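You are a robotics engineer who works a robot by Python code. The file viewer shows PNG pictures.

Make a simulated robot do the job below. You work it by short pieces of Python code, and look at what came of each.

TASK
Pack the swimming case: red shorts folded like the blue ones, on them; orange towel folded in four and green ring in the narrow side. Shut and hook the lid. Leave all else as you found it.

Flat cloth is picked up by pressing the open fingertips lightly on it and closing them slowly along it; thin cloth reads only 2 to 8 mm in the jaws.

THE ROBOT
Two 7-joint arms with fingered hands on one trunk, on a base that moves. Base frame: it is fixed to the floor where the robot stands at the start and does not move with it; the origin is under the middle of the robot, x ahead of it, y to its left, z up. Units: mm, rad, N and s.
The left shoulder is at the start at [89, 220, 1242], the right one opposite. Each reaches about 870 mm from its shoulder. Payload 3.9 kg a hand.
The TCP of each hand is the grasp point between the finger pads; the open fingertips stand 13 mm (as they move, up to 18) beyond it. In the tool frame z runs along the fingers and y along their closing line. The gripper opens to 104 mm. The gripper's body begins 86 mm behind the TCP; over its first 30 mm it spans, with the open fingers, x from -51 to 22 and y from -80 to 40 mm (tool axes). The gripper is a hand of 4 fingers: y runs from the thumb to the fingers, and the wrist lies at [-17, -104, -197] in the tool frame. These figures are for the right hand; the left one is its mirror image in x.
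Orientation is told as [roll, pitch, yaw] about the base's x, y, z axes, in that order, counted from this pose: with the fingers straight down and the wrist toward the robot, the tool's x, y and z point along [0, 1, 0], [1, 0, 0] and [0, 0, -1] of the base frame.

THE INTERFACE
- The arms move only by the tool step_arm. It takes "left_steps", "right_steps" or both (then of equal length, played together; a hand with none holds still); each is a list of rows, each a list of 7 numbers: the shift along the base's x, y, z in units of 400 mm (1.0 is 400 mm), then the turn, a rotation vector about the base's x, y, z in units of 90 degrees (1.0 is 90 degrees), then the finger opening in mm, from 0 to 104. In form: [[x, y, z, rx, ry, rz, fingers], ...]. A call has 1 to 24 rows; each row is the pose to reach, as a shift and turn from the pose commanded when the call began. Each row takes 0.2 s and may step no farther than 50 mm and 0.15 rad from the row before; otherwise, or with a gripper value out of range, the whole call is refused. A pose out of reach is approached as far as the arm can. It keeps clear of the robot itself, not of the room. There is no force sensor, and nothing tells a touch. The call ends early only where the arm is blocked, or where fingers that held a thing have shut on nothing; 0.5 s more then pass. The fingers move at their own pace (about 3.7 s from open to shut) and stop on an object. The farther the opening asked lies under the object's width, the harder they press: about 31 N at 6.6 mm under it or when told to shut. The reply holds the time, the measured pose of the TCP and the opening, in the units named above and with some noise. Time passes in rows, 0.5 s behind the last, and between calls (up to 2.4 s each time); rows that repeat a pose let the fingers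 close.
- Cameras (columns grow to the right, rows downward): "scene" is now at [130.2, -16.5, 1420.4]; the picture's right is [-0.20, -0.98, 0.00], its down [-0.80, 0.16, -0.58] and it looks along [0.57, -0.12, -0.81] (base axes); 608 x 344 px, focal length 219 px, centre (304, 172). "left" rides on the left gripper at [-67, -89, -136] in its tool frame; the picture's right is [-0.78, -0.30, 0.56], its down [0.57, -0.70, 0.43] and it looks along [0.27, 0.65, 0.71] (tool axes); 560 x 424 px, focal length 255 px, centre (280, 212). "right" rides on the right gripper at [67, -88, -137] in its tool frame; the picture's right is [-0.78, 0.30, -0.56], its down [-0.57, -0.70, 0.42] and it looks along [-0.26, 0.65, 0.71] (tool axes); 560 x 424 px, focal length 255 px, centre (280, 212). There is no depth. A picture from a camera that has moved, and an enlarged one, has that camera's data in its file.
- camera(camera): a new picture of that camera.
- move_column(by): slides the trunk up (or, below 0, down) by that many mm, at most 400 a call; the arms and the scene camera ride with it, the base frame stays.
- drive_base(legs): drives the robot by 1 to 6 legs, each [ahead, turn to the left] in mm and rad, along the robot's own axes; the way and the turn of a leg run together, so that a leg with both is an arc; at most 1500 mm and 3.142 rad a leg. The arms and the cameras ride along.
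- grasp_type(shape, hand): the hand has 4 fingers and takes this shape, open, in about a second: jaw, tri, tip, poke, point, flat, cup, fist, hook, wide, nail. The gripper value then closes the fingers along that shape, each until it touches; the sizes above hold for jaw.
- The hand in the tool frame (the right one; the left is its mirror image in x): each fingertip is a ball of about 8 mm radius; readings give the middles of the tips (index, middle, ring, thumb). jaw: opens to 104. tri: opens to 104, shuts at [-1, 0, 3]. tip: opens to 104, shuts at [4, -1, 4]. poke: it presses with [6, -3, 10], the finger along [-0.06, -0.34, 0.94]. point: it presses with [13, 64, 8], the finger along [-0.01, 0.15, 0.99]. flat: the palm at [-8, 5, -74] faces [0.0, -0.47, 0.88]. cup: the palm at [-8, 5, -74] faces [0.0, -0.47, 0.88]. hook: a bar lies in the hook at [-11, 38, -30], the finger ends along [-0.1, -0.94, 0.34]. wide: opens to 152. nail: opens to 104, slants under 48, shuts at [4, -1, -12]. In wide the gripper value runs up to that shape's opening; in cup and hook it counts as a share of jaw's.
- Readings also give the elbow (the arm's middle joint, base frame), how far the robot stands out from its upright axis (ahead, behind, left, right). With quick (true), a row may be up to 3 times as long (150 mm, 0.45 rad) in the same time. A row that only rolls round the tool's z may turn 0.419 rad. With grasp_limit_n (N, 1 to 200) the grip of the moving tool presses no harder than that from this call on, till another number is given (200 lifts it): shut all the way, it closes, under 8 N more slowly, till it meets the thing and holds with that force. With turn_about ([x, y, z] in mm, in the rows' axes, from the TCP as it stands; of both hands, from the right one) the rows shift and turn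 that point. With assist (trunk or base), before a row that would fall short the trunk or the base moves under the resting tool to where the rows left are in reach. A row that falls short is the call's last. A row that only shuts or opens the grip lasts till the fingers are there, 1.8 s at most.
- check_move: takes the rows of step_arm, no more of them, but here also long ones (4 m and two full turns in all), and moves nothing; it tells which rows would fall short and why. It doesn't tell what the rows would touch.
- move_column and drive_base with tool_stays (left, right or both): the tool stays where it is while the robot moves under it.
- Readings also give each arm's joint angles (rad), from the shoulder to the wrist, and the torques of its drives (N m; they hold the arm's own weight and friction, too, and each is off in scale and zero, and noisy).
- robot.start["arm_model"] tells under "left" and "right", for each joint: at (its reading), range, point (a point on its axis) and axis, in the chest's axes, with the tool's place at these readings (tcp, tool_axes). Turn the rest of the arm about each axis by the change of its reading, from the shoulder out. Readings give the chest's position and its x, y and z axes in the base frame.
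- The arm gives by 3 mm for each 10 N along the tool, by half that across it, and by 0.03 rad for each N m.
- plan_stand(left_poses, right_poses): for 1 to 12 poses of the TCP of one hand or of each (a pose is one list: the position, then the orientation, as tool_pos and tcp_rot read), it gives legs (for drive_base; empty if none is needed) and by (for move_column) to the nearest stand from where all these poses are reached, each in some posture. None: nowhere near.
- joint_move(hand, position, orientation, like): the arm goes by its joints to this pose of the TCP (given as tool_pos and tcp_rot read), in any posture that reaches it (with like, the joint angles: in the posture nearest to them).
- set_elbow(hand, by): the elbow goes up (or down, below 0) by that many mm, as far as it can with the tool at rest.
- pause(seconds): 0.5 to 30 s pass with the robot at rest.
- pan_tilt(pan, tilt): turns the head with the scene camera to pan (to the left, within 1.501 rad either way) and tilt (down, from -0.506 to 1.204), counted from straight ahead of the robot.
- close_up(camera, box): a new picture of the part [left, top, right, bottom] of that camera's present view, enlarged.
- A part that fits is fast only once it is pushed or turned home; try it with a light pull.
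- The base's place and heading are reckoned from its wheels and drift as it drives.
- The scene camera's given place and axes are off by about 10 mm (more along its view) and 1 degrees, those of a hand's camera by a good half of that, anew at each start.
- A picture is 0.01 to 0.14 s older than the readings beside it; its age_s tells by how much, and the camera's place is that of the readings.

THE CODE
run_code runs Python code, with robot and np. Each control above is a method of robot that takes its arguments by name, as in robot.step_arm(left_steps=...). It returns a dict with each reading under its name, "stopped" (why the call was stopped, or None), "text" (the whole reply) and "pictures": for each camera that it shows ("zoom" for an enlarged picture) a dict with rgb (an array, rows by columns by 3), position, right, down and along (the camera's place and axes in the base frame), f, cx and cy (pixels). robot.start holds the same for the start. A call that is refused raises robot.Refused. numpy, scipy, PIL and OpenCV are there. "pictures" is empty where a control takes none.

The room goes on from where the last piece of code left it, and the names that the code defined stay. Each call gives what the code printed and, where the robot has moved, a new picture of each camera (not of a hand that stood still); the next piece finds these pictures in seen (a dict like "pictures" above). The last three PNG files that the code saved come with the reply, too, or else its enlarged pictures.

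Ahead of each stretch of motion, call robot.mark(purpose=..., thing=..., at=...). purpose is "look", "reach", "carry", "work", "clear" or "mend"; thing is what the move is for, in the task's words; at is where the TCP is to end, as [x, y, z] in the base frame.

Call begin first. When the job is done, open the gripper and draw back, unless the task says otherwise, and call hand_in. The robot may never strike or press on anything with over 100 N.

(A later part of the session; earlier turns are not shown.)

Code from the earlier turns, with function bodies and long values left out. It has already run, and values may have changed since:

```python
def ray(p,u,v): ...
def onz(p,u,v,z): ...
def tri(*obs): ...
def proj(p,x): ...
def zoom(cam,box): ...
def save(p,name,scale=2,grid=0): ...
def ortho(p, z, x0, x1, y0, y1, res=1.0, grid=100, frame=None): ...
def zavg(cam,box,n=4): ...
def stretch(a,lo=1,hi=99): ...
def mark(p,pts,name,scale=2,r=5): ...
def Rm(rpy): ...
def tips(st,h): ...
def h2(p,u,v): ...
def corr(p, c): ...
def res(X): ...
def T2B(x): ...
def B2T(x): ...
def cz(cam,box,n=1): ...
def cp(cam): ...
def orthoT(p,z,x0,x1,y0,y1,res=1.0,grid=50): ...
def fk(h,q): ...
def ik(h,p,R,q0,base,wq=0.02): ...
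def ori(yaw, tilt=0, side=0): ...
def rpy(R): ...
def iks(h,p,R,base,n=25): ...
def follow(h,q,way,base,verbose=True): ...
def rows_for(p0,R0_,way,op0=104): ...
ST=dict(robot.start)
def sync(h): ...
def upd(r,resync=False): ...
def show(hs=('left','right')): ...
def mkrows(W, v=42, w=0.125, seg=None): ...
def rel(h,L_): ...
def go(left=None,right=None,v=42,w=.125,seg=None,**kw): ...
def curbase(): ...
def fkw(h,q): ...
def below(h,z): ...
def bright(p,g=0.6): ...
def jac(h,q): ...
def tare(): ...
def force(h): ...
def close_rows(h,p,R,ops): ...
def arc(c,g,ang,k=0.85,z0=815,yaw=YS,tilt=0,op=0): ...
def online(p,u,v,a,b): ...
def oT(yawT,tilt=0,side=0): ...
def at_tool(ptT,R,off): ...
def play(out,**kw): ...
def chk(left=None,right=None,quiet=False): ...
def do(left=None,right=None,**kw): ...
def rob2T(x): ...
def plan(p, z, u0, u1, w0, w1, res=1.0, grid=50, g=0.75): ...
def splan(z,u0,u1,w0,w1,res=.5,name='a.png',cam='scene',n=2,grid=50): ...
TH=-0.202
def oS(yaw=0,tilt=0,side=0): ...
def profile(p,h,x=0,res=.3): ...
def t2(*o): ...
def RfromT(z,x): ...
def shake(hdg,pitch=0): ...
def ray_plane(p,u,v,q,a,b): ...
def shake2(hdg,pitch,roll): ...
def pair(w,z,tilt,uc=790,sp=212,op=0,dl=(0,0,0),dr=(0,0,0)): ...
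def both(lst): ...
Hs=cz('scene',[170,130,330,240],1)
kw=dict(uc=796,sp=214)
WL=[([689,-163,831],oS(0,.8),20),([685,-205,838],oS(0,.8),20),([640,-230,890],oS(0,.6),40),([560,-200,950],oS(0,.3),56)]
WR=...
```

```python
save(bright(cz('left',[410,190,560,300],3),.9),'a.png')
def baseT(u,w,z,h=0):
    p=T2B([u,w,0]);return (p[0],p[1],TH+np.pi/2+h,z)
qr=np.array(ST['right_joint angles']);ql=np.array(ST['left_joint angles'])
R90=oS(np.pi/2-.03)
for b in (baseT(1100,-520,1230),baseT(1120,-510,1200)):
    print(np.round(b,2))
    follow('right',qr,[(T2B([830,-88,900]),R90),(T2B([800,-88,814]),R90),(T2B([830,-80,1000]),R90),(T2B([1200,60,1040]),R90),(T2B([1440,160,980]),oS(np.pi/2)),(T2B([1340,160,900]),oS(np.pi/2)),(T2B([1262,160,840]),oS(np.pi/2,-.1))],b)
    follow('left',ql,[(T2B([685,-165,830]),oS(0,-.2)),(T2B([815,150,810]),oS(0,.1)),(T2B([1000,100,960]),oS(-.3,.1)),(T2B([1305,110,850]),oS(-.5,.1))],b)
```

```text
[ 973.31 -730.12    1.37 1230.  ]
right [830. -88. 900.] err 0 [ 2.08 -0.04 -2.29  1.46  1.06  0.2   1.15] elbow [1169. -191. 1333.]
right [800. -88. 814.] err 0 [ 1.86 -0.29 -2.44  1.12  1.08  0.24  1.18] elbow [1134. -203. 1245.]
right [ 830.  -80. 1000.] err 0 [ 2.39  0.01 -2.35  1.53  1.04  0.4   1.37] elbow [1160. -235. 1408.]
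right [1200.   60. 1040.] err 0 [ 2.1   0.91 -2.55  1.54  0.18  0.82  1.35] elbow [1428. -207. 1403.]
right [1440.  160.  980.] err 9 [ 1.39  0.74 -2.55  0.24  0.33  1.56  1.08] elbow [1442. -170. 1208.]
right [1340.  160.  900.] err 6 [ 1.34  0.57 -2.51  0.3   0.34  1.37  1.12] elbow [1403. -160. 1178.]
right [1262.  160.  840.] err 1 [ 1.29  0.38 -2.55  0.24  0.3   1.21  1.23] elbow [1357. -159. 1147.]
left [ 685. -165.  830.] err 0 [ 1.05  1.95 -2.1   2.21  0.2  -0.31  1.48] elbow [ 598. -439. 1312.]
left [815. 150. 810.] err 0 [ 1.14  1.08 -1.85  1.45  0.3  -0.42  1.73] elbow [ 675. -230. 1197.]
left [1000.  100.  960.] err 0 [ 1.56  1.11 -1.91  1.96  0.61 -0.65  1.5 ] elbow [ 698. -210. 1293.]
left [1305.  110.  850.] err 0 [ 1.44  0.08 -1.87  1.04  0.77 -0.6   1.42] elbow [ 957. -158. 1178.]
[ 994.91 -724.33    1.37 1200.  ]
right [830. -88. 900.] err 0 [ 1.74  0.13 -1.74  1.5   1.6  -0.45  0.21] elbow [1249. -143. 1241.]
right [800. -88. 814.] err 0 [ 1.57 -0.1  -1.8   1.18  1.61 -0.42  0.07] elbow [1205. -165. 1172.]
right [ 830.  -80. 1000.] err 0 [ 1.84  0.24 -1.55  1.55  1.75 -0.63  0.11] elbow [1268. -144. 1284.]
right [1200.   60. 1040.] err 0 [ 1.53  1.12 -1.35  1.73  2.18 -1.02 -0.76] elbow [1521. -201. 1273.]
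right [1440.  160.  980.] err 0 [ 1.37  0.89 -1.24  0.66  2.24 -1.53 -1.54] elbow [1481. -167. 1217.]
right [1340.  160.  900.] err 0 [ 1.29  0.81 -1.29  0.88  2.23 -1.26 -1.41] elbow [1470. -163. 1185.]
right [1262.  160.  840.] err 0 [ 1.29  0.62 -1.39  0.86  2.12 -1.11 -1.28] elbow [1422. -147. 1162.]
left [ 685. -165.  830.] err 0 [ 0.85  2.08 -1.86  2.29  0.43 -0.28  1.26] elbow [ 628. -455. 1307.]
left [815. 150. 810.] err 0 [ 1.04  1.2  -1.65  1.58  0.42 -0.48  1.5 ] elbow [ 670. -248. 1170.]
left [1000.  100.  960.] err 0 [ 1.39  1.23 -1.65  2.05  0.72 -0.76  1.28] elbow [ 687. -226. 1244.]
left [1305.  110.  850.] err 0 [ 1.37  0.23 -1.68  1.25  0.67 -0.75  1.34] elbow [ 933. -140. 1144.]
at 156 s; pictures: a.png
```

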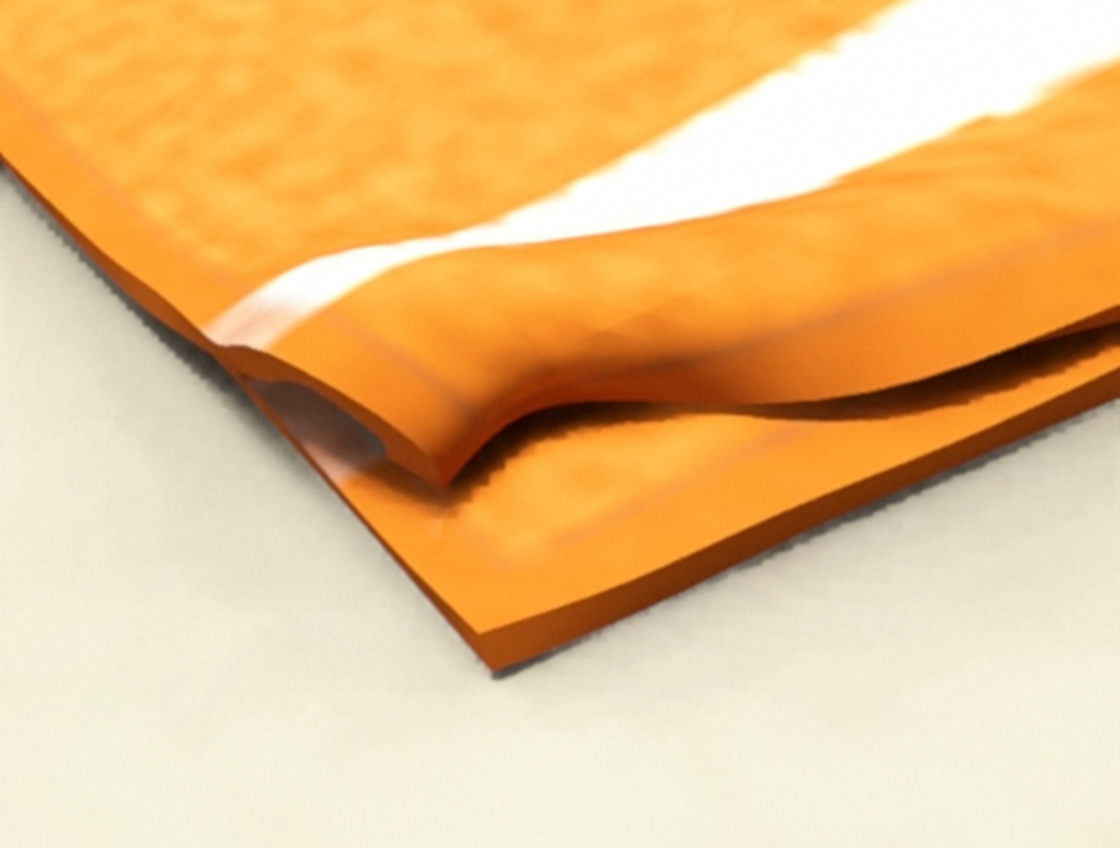

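```python
bx,by,bh=ST['robot x, y, heading'];bT=B2T([bx,by,0]);hT=bh-TH
tgt=np.array([1115,-512]);dv=tgt-bT[:2];a=np.arctan2(dv[1],dv[0])
legs=[[0,float(a-hT)],[float(np.linalg.norm(dv)),0],[0,float(np.pi/2-a)]];print(legs)
robot.mark(purpose='reach',thing='orange towel',at=T2B([800,-88,815]).tolist())
r=upd(robot.drive_base(legs=legs),True);show();print(B2T(list(ST['robot x, y, heading'][:2])+[0]),ST['robot x, y, heading'][2]-TH)
splan(801,600,1480,-300,380,res=.7);
```

```text
[[0, -0.9382318038289038], [291.8239797682199, 0], [0, 0.9120281306238004]]
left T [795.7 -11.4 950.1] d [0. 0. 0.] rot [-0.002 -0.302  1.356] open 55.8 q [ 1.05  1.68 -1.95  2.11 -0.56 -0.61  2.29] tq [7.11, 6.51, 7.32, 2.33, -0.33, -0.49, -0.26] elb [ 613. -360. 1343.]
right T [1244.4   -7.   940.4] d [0. 0. 0.] rot [-0.002 -0.298  1.756] open 53.8 q [ 0.75  1.32 -1.54  2.16 -0.32 -0.68  1.74] tq [9.99, 6.13, 6.98, 3.53, -0.7, -0.08, 0.08] elb [1593. -294. 1249.]
t 162.9 base [991.9, -718.8, 1.377] chest [992.4, -720.0, 1298.7]
[1115.944 -505.181    0.   ] 1.579
at 163 s; pictures: scene, right, left, a.png
```

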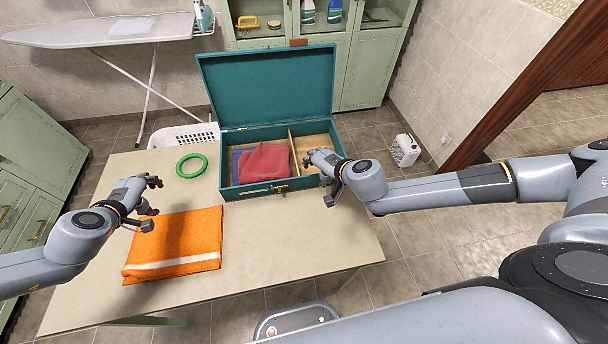

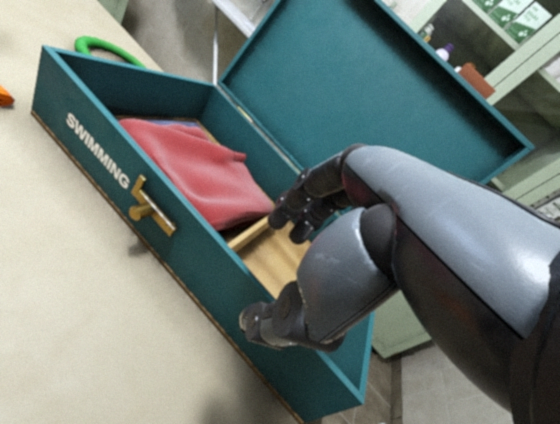

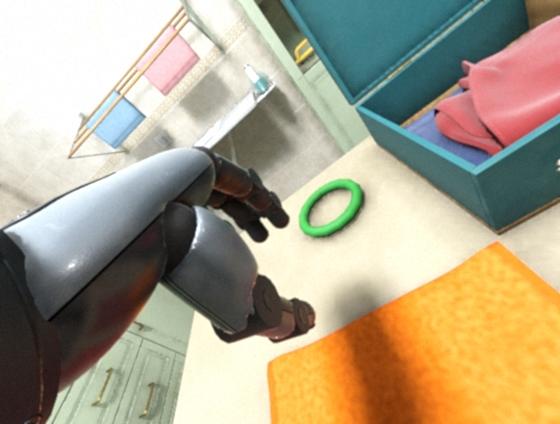

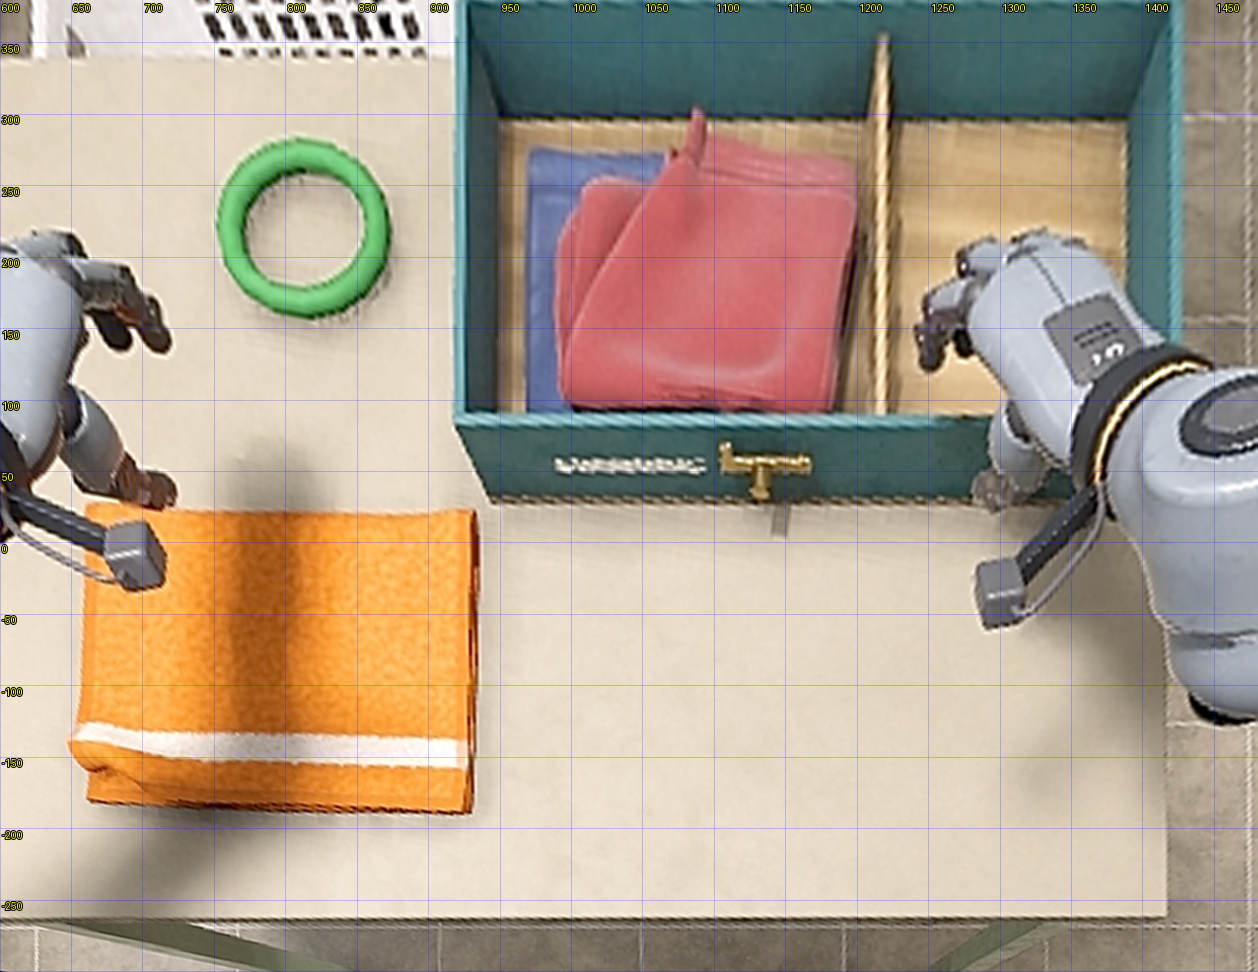

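```python
Pr,Pl,Ps=cp('right'),cp('left'),cp('scene')
print('FL bottom',B2T(onz(Pr,31,114,800)).round(),B2T(onz(Pl,501,233,800)).round(),'FL top',B2T(onz(Pr,44,45,882)).round(),B2T(onz(Pl,477,175,882)).round(),B2T(tri((Pr,44,45),(Pl,477,175))[0]).round())
print('FR bottom',B2T(onz(Pr,305,422,800)).round(),'FR top',B2T(onz(Pr,362,402,882)).round(),'div front top',B2T(onz(Pr,233,249,862)).round())
print('towel far right',B2T(onz(Pl,499,242,812)).round(),'far left',B2T(onz(Pl,270,362,812)).round())
GT=[798,-84]
WL=[([700,-60,1000],oS(0,.2),56),([600,-100,1060],oS(0,.1),56)]
WR=[([1080,-70,950],oS(.95,.15),58),(GT+[930],R90,58)]
chk(left=WL,right=WR)
```

```text
FL bottom [943.  24. 800.] [949.  28. 800.] FL top [941.  26. 882.] [946.  28. 882.] [945.  24. 885.]
FR bottom [1391.   31.  800.] FR top [1384.   27.  882.] div front top [1209.   55.  862.]
towel far right [938.  14. 812.] far left [675.  17. 812.]
12 rows; ['every row is in reach']
at 163 s; pictures: scene
```

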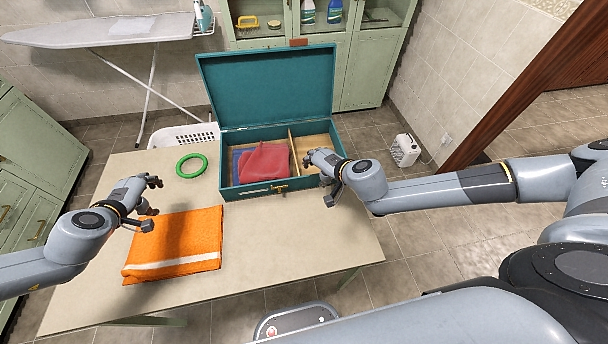

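```python
robot.mark(purpose='reach',thing='orange towel',at=T2B(GT+[815]).tolist())
r=do(left=WL,right=WR)
r=upd(robot.move_column(by=-95),True);show()
Hr=cp('right');Hl=cp('left')
mark(bright(Hr,.8),[T2B([798,w,810]) for w in (15,-84,-183)]+[T2B([u,-84,810]) for u in (664,932)]+list(tips(ST,'right')),'a.png')
```

```text
rows 12
left T [ 599.4  -99.6 1060.3] d [-0.6  0.4  0.3] rot [ 0.004 -0.103  1.367] open 55.8 q [ 1.38  2.32 -2.05  1.95 -0.77  0.3   2.35] tq [0.86, 2.74, 9.27, 0.0, 0.59, -0.44, -0.24] elb [ 641. -525. 1401.]
right T [798.2 -83.6 929.7] d [ 0.2  0.4 -0.3] rot [0.001 0.001 2.91 ] open 56.4 q [ 1.37 -0.03 -1.56  1.24  1.32 -0.64  0.07] tq [14.8, 1.43, 8.14, 1.41, -0.7, 0.86, 0.04] elb [1229. -157. 1228.]
t 166.9 base [991.9, -718.8, 1.377] chest [991.8, -719.6, 1298.9]
left T [599.4 -99.7 965.8] d [0. 0. 0.] rot [ 0.004 -0.103  1.367] open 55.8 q [ 1.37  2.32 -2.04  1.95 -0.76  0.3   2.35] tq [1.9, 3.1, 9.36, -0.41, 0.72, -0.47, -0.32] elb [ 640. -525. 1306.]
right T [798.2 -83.9 835.5] d [0. 0. 0.] rot [0.   0.   2.91] open 56.4 q [ 1.38 -0.03 -1.57  1.25  1.33 -0.63  0.08] tq [14.57, 0.97, 7.59, 0.69, -0.65, 0.87, -0.02] elb [1229. -155. 1135.]
t 168.6 base [991.9, -718.8, 1.377] chest [991.8, -720.0, 1203.1]
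at 169 s; pictures: scene, right, left, a.png
```

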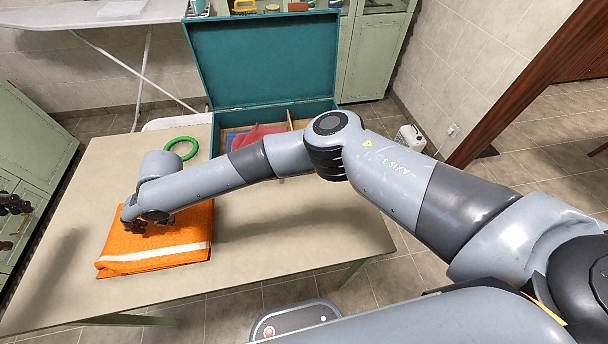

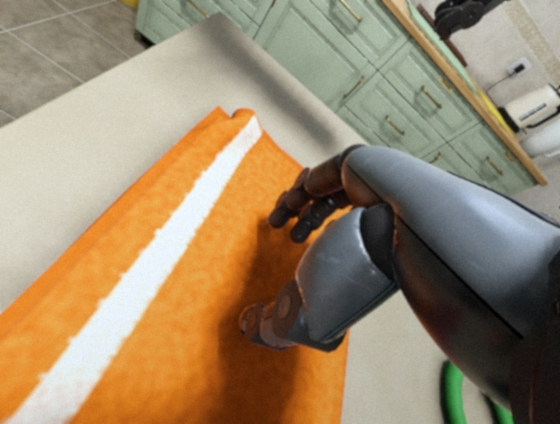

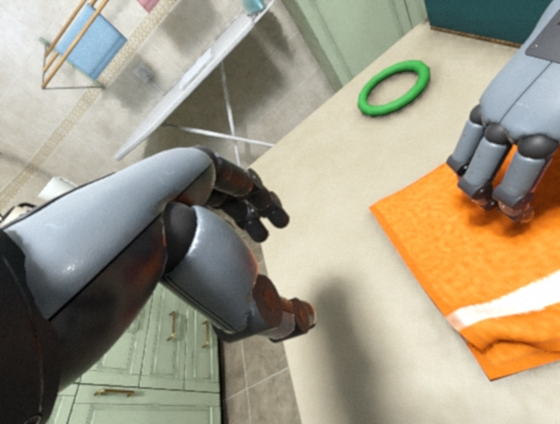

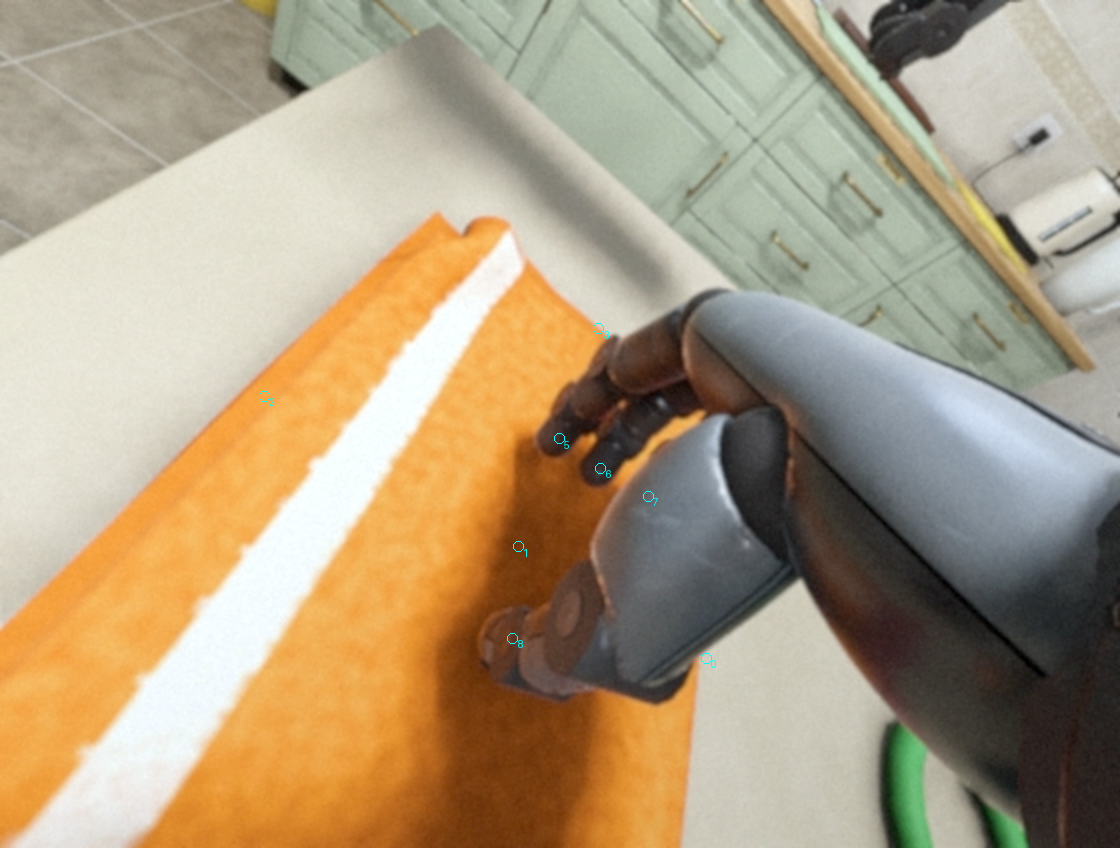

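```python
GT=[801,-94]
r=do(right=[(GT+[826],R90,58)]);tare()
r=go(right=[(GT+[813],R90,58)],v=5);print(force('right'),ST['right_fingertips'])
```

```text
rows 1
right T [800.8 -94.3 825.7] d [-0.2 -0.3 -0.3] rot [0.   0.   2.91] open 56.4 q [ 1.36 -0.02 -1.6   1.28  1.27 -0.61  0.13] tq [14.31, 0.72, 8.27, 0.93, -0.59, 0.78, 0.01] elb [1233. -156. 1130.]
t 169.2 base [991.9, -718.8, 1.377] chest [991.8, -719.7, 1203.1]
rows 3
right T [800.3 -93.9 815.4] d [-0.7  0.1  2.4] rot [ 0.    -0.003  2.91 ] open 56.5 q [ 1.34 -0.03 -1.6   1.25  1.27 -0.6   0.11] tq [12.49, 1.06, 5.72, 0.98, -0.41, 0.13, -0.02] elb [1231. -158. 1123.]
t 170.1 base [991.9, -718.8, 1.377] chest [991.8, -720.1, 1203.2]
[-0.9  0.6  4.8] [[9.7, 36.3, 4.1], [-11.1, 36.1, 3.8], [-32.8, 35.3, -0.4], [-0.2, -37.2, 3.3]]
at 170 s; pictures: scene, right
```

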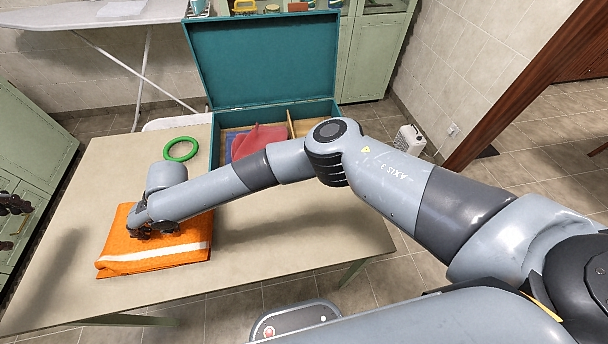

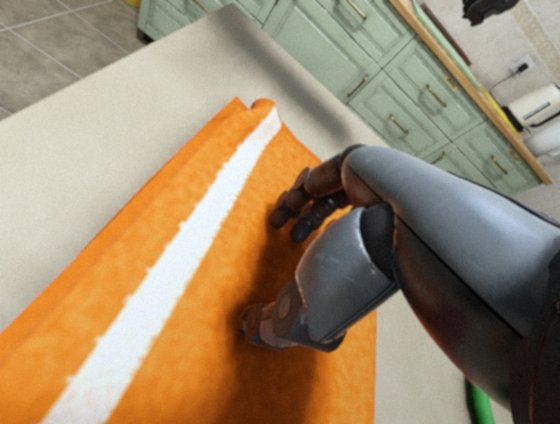

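```python
r=go(right=[(GT+[811.5],R90,o) for o in (58,46,34,22,10,0,0)])
print(force('right'),ST['right_fingertips'])
save(bright(cz('scene',[80,150,240,300],2),.9),'a.png');save(bright(cz('left',[340,60,560,400],2),.9),'b.png')
```

```text
rows 7
right T [799.  -94.2 815. ] d [-2.  -0.2  3.5] rot [ 0.    -0.008  2.909] open 13.3 q [ 1.34 -0.04 -1.6   1.25  1.27 -0.59  0.11] tq [12.5, 1.39, 4.82, 1.02, -0.25, -0.29, -0.01] elb [1230. -159. 1122.]
t 172.5 base [991.9, -718.8, 1.377] chest [991.9, -720.3, 1203.1]
[-3.1  1.3  4.8] [[8.0, 16.2, 4.1], [-11.3, 15.5, 2.4], [-30.3, 11.1, 0.5], [2.7, -2.6, -1.1]]
at 172 s; pictures: scene, right, a.png, b.png
```

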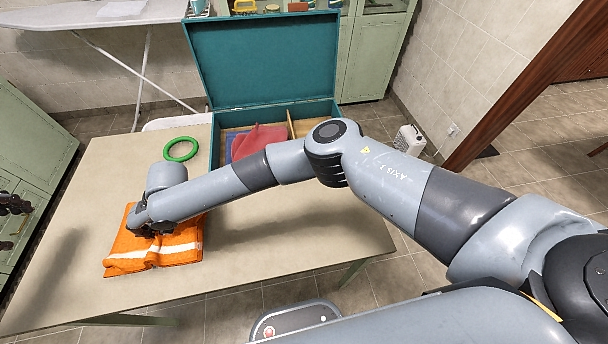

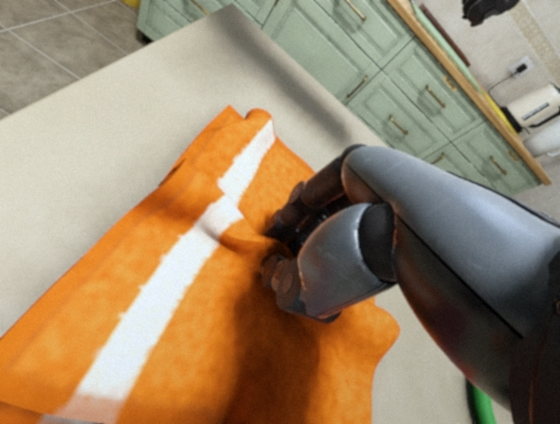

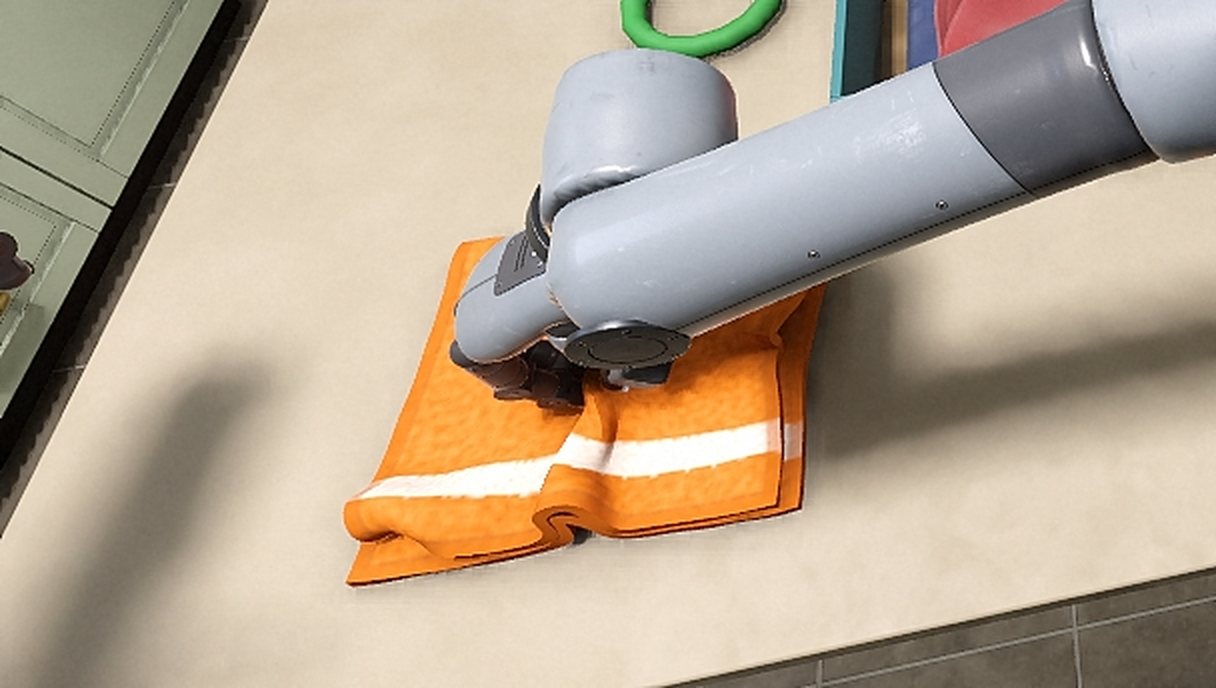

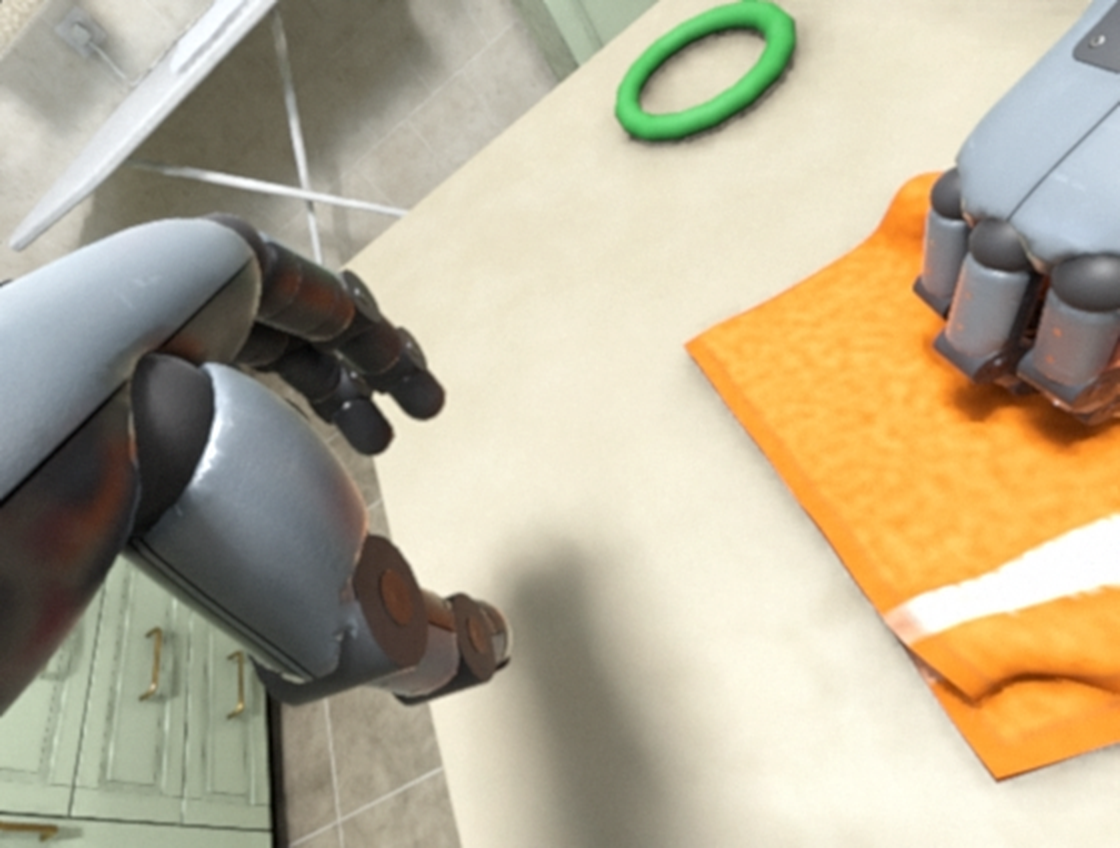

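```python
robot.mark(purpose='carry',thing='orange towel',at=T2B([1265,150,840]).tolist())
R90s=oS(np.pi/2)
r=do(right=[([801,-94,860],R90,0),([815,-94,965],R90,0),([950,-90,1020],R90s,0),([1150,-50,1030],R90s,0)],seg=[3,5,5,6])
Hs=cz('scene',[200,90,400,260],1);save(bright(Hs,.8),'a.png')
```

```text
rows 19
right T [1149.   -50.1 1029.3] d [-1.  -0.1 -0.7] rot [-0.002 -0.002  2.942] open 8.8 q [ 1.28  1.24 -1.12  2.22  1.89 -0.94 -0.39] tq [14.35, 3.71, 8.43, -0.93, -0.55, 0.6, 0.06] elb [1551. -223. 1242.]
t 176.9 base [991.9, -718.8, 1.377] chest [991.0, -719.1, 1203.5]
at 177 s; pictures: scene, right, a.png
```

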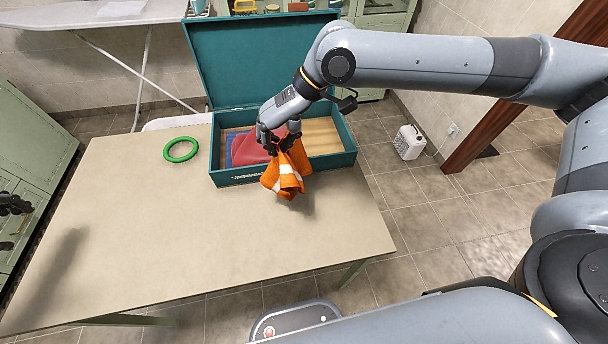

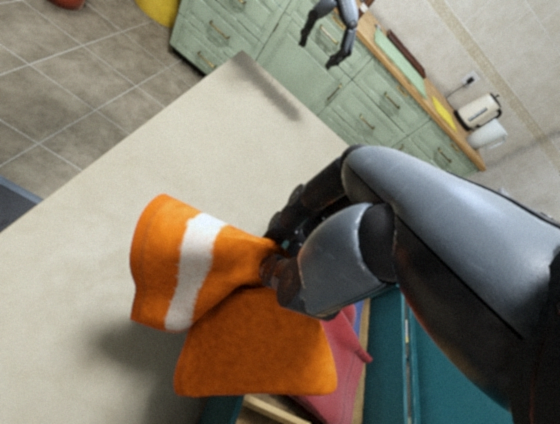

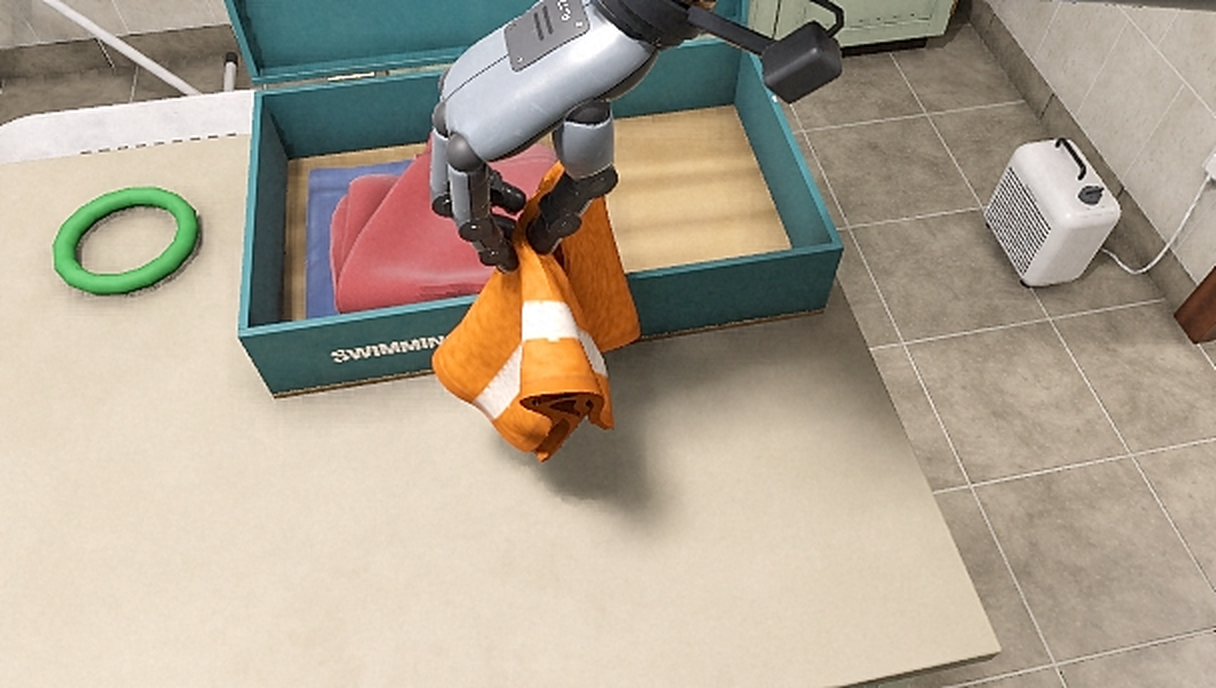

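```python
import inspect
print(show())
p=cp('scene'); save(p,'s.png')
p2=cp('right'); save(p2,'r.png')
p3=cp('left'); save(p3,'l.png')
```

```text
left T [599.1 -99.1 964.6] d [-0.3  0.5 -1.2] rot [ 0.002 -0.103  1.367] open 55.8 q [ 1.37  2.32 -2.04  1.95 -0.76  0.3   2.35] tq [1.68, 2.86, 9.6, -0.47, 0.68, -0.3, -0.28] elb [ 640. -524. 1307.]
right T [1149.   -50.1 1029.3] d [-1.  -0.1 -0.7] rot [-0.002 -0.002  2.942] open 8.8 q [ 1.28  1.24 -1.12  2.22  1.89 -0.94 -0.39] tq [14.35, 3.71, 8.43, -0.93, -0.55, 0.6, 0.06] elb [1551. -223. 1242.]
t 176.9 base [991.9, -718.8, 1.377] chest [991.0, -719.1, 1203.5]
None
at 179 s; pictures: s.png, r.png, l.png
```

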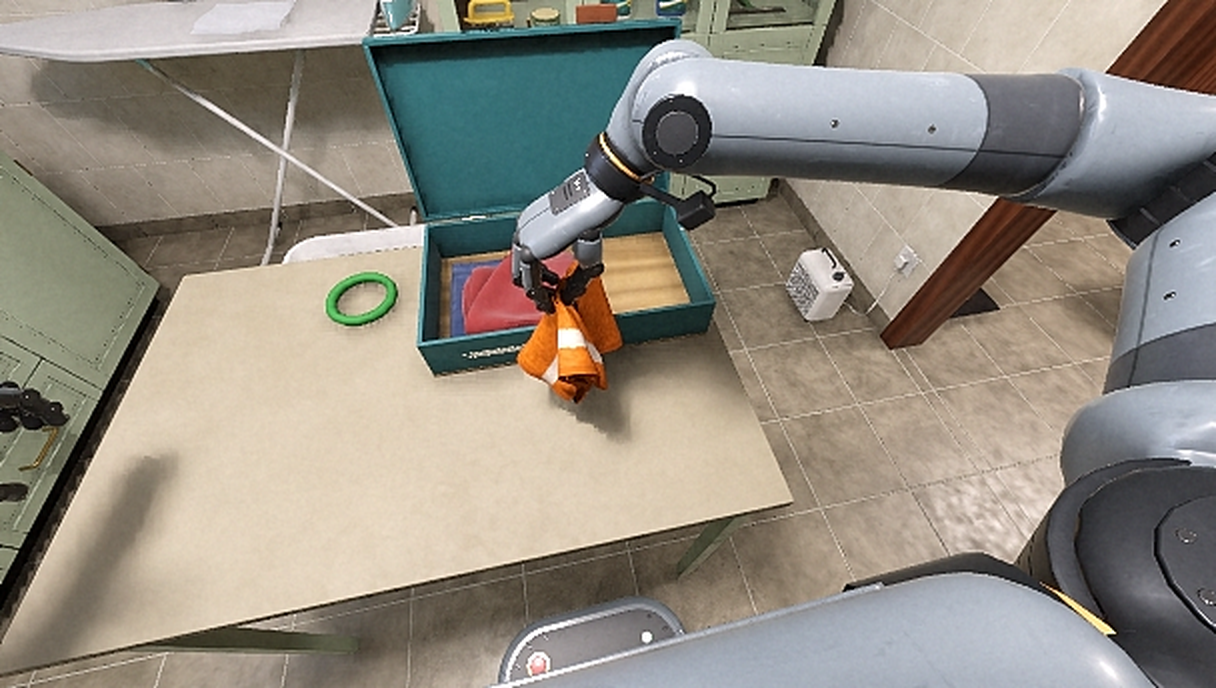

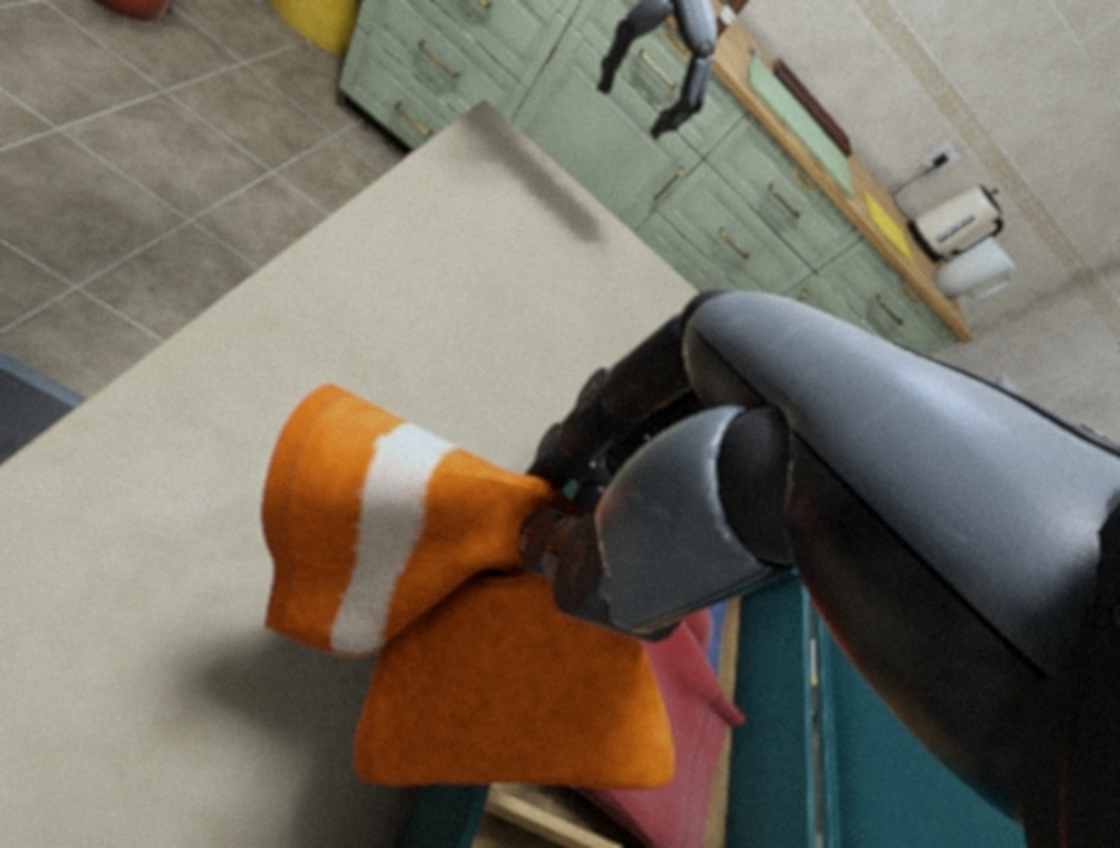

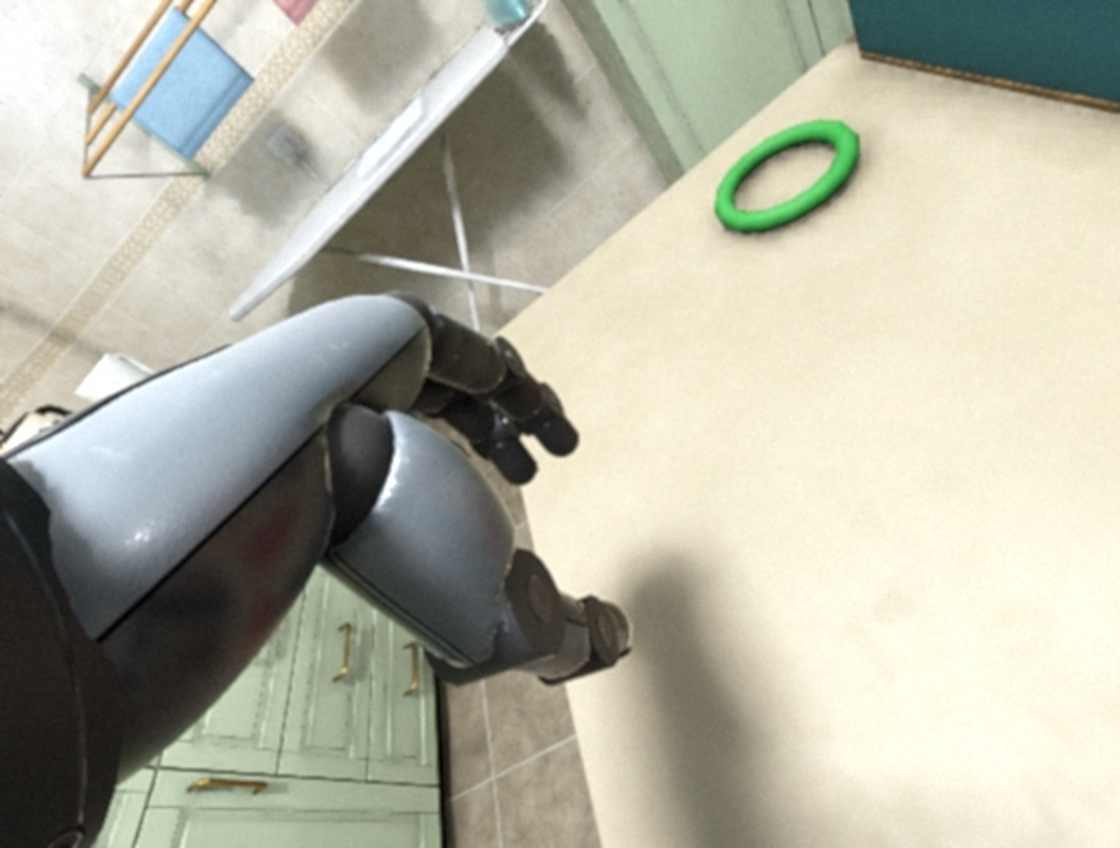

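```python
z=cz('scene',[240,115,330,215],3); print(z['rgb'].shape); save(bright(z,.8),'z.png',1.5)
z2=cz('right',[110,170,370,410],3); save(bright(z2,.7),'z2.png',1.5)
```

```text
(344, 608, 3)
at 179 s; pictures: z.png, z2.png
```

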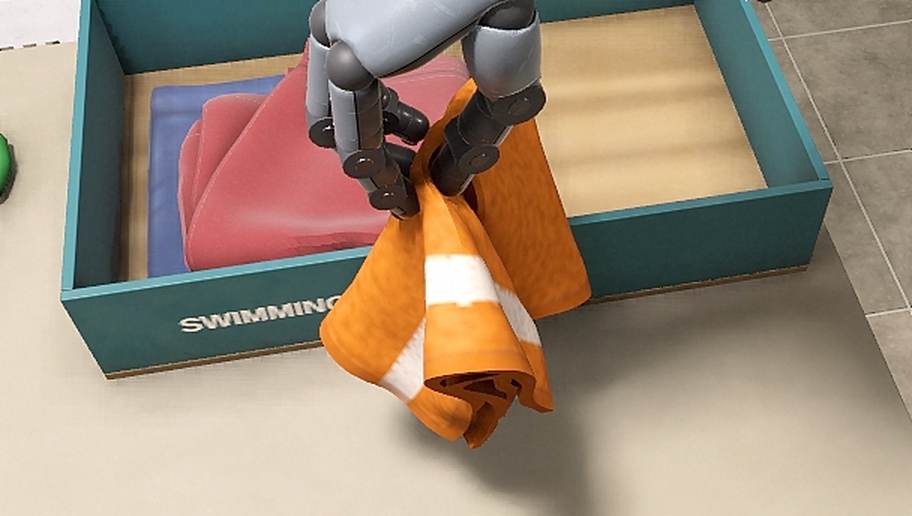

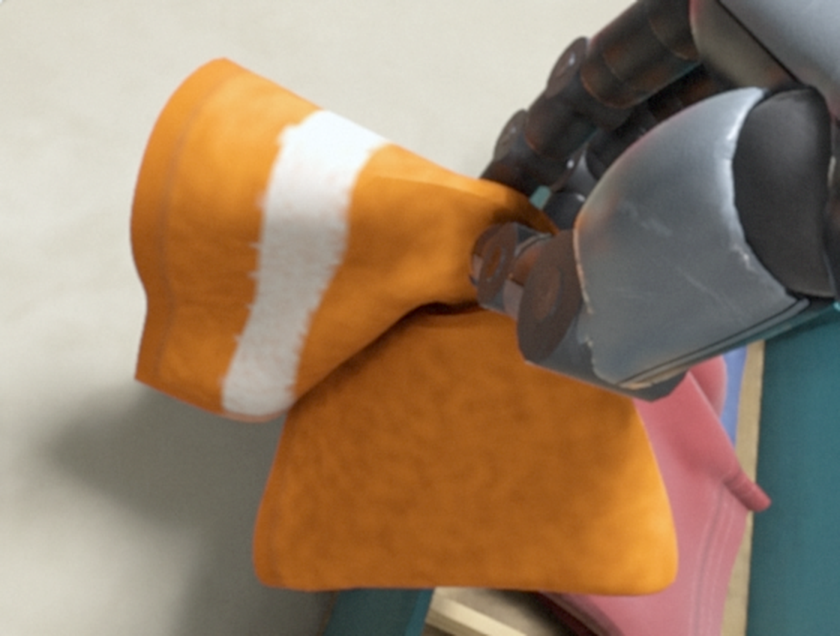

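```python
def t15(a,b):
    x,e=tri((z,a[0]/1.5,a[1]/1.5),(z2,b[0]/1.5,b[1]/1.5));return B2T(x).round(),e
print('A',t15((550,408),(137,378)))
print('B',t15((590,297),(258,583)))
print('C',t15((425,380),(222,60)))
print('stripe near left',t15((426,304),(318,110)))
print('stripe far left',t15((426,255),(388,145)))
print('arch right',t15((530,375),(133,215)))
print('stripe near right',t15((498,298),(262,200)))
print('stripe far right',t15((484,258),(348,205)))
print('stripe low near',t15((540,347),(222,412)))
print(B2T(np.array(z['position'])),B2T(np.array(z2['position'])))
for nm,(u_,v_) in dict(farRidge=(475,80),leftlobe=(320,335),low=(475,447)).items():
    print(nm,[B2T(onz(z,u_/1.5,v_/1.5,zz)).round() for zz in (900,930,960,990,1020)])
print('farcorner',[B2T(onz(z2,675/1.5,580/1.5,zz)).round() for zz in (880,900,930,960)])
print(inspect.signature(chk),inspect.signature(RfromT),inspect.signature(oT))
```

```text
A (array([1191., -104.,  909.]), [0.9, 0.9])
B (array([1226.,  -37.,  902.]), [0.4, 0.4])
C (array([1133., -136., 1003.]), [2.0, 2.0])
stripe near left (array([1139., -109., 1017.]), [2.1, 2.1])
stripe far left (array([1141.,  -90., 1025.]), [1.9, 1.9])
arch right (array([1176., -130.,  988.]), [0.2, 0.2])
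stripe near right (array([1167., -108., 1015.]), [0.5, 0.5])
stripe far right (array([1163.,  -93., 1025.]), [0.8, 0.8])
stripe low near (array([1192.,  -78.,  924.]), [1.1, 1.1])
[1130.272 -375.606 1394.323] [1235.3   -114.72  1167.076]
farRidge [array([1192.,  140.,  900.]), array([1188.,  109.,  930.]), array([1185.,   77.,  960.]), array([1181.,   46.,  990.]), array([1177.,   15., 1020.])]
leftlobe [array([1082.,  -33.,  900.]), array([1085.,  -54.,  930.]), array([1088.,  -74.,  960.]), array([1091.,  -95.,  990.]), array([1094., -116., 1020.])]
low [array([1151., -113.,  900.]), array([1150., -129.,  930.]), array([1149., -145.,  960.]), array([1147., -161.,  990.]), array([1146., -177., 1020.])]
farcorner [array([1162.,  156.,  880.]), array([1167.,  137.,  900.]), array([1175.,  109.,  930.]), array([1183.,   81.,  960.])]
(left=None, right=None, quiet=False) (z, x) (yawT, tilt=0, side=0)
at 179 s; pictures: none, as the robot has not moved
```

```python
print('post',B2T(onz(p,900/2,345/2,0)).round(),B2T(onz(p,885/2,345/2,0)).round(),'heater',B2T(onz(p,820/2,320/2,0)).round())
Rt=oS(np.pi/2,-.2)
pathA=[((1320,50,1052),R90s,0),((1465,140,1010),R90s,0),((1462,145,940),Rt,0)]
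pathB=[((1390,148,912),Rt,0),((1325,148,890),Rt,0),((1268,148,862),Rt,0)]
print(chk(right=pathA+pathB))
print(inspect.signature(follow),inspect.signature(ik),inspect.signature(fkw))
print(rpy(Rt),B2T(Rt[:,2]).round(2))
```

```text
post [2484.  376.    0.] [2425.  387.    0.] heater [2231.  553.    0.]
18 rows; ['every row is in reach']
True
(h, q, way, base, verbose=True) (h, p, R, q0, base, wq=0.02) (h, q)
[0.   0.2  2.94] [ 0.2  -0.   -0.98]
at 179 s; pictures: scene
```

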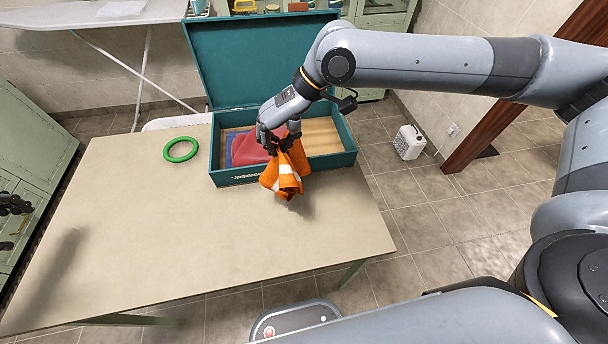

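```python
robot.mark(purpose='carry',thing='orange towel',at=T2B([1262,148,850]).tolist())
r=do(right=pathA+pathB[:1],v=36)
z=cz('scene',[310,90,430,200],1); save(bright(z,.8),'z.png',1.5)
p2=cp('right'); save(bright(p2,.8),'r.png')
```

```text
rows 16
right T [1390.   147.3  911.6] d [ 0.  -0.7 -0.4] rot [-0.002  0.199  2.941] open 6.6 q [ 1.18  0.96 -1.14  1.12  1.92 -1.32 -1.25] tq [19.33, 6.78, 8.23, 0.4, -0.03, 0.14, -0.03] elb [1504. -180. 1184.]
t 182.5 base [991.9, -718.8, 1.377] chest [992.2, -719.8, 1204.0]
at 183 s; pictures: scene, right, z.png, r.png
```

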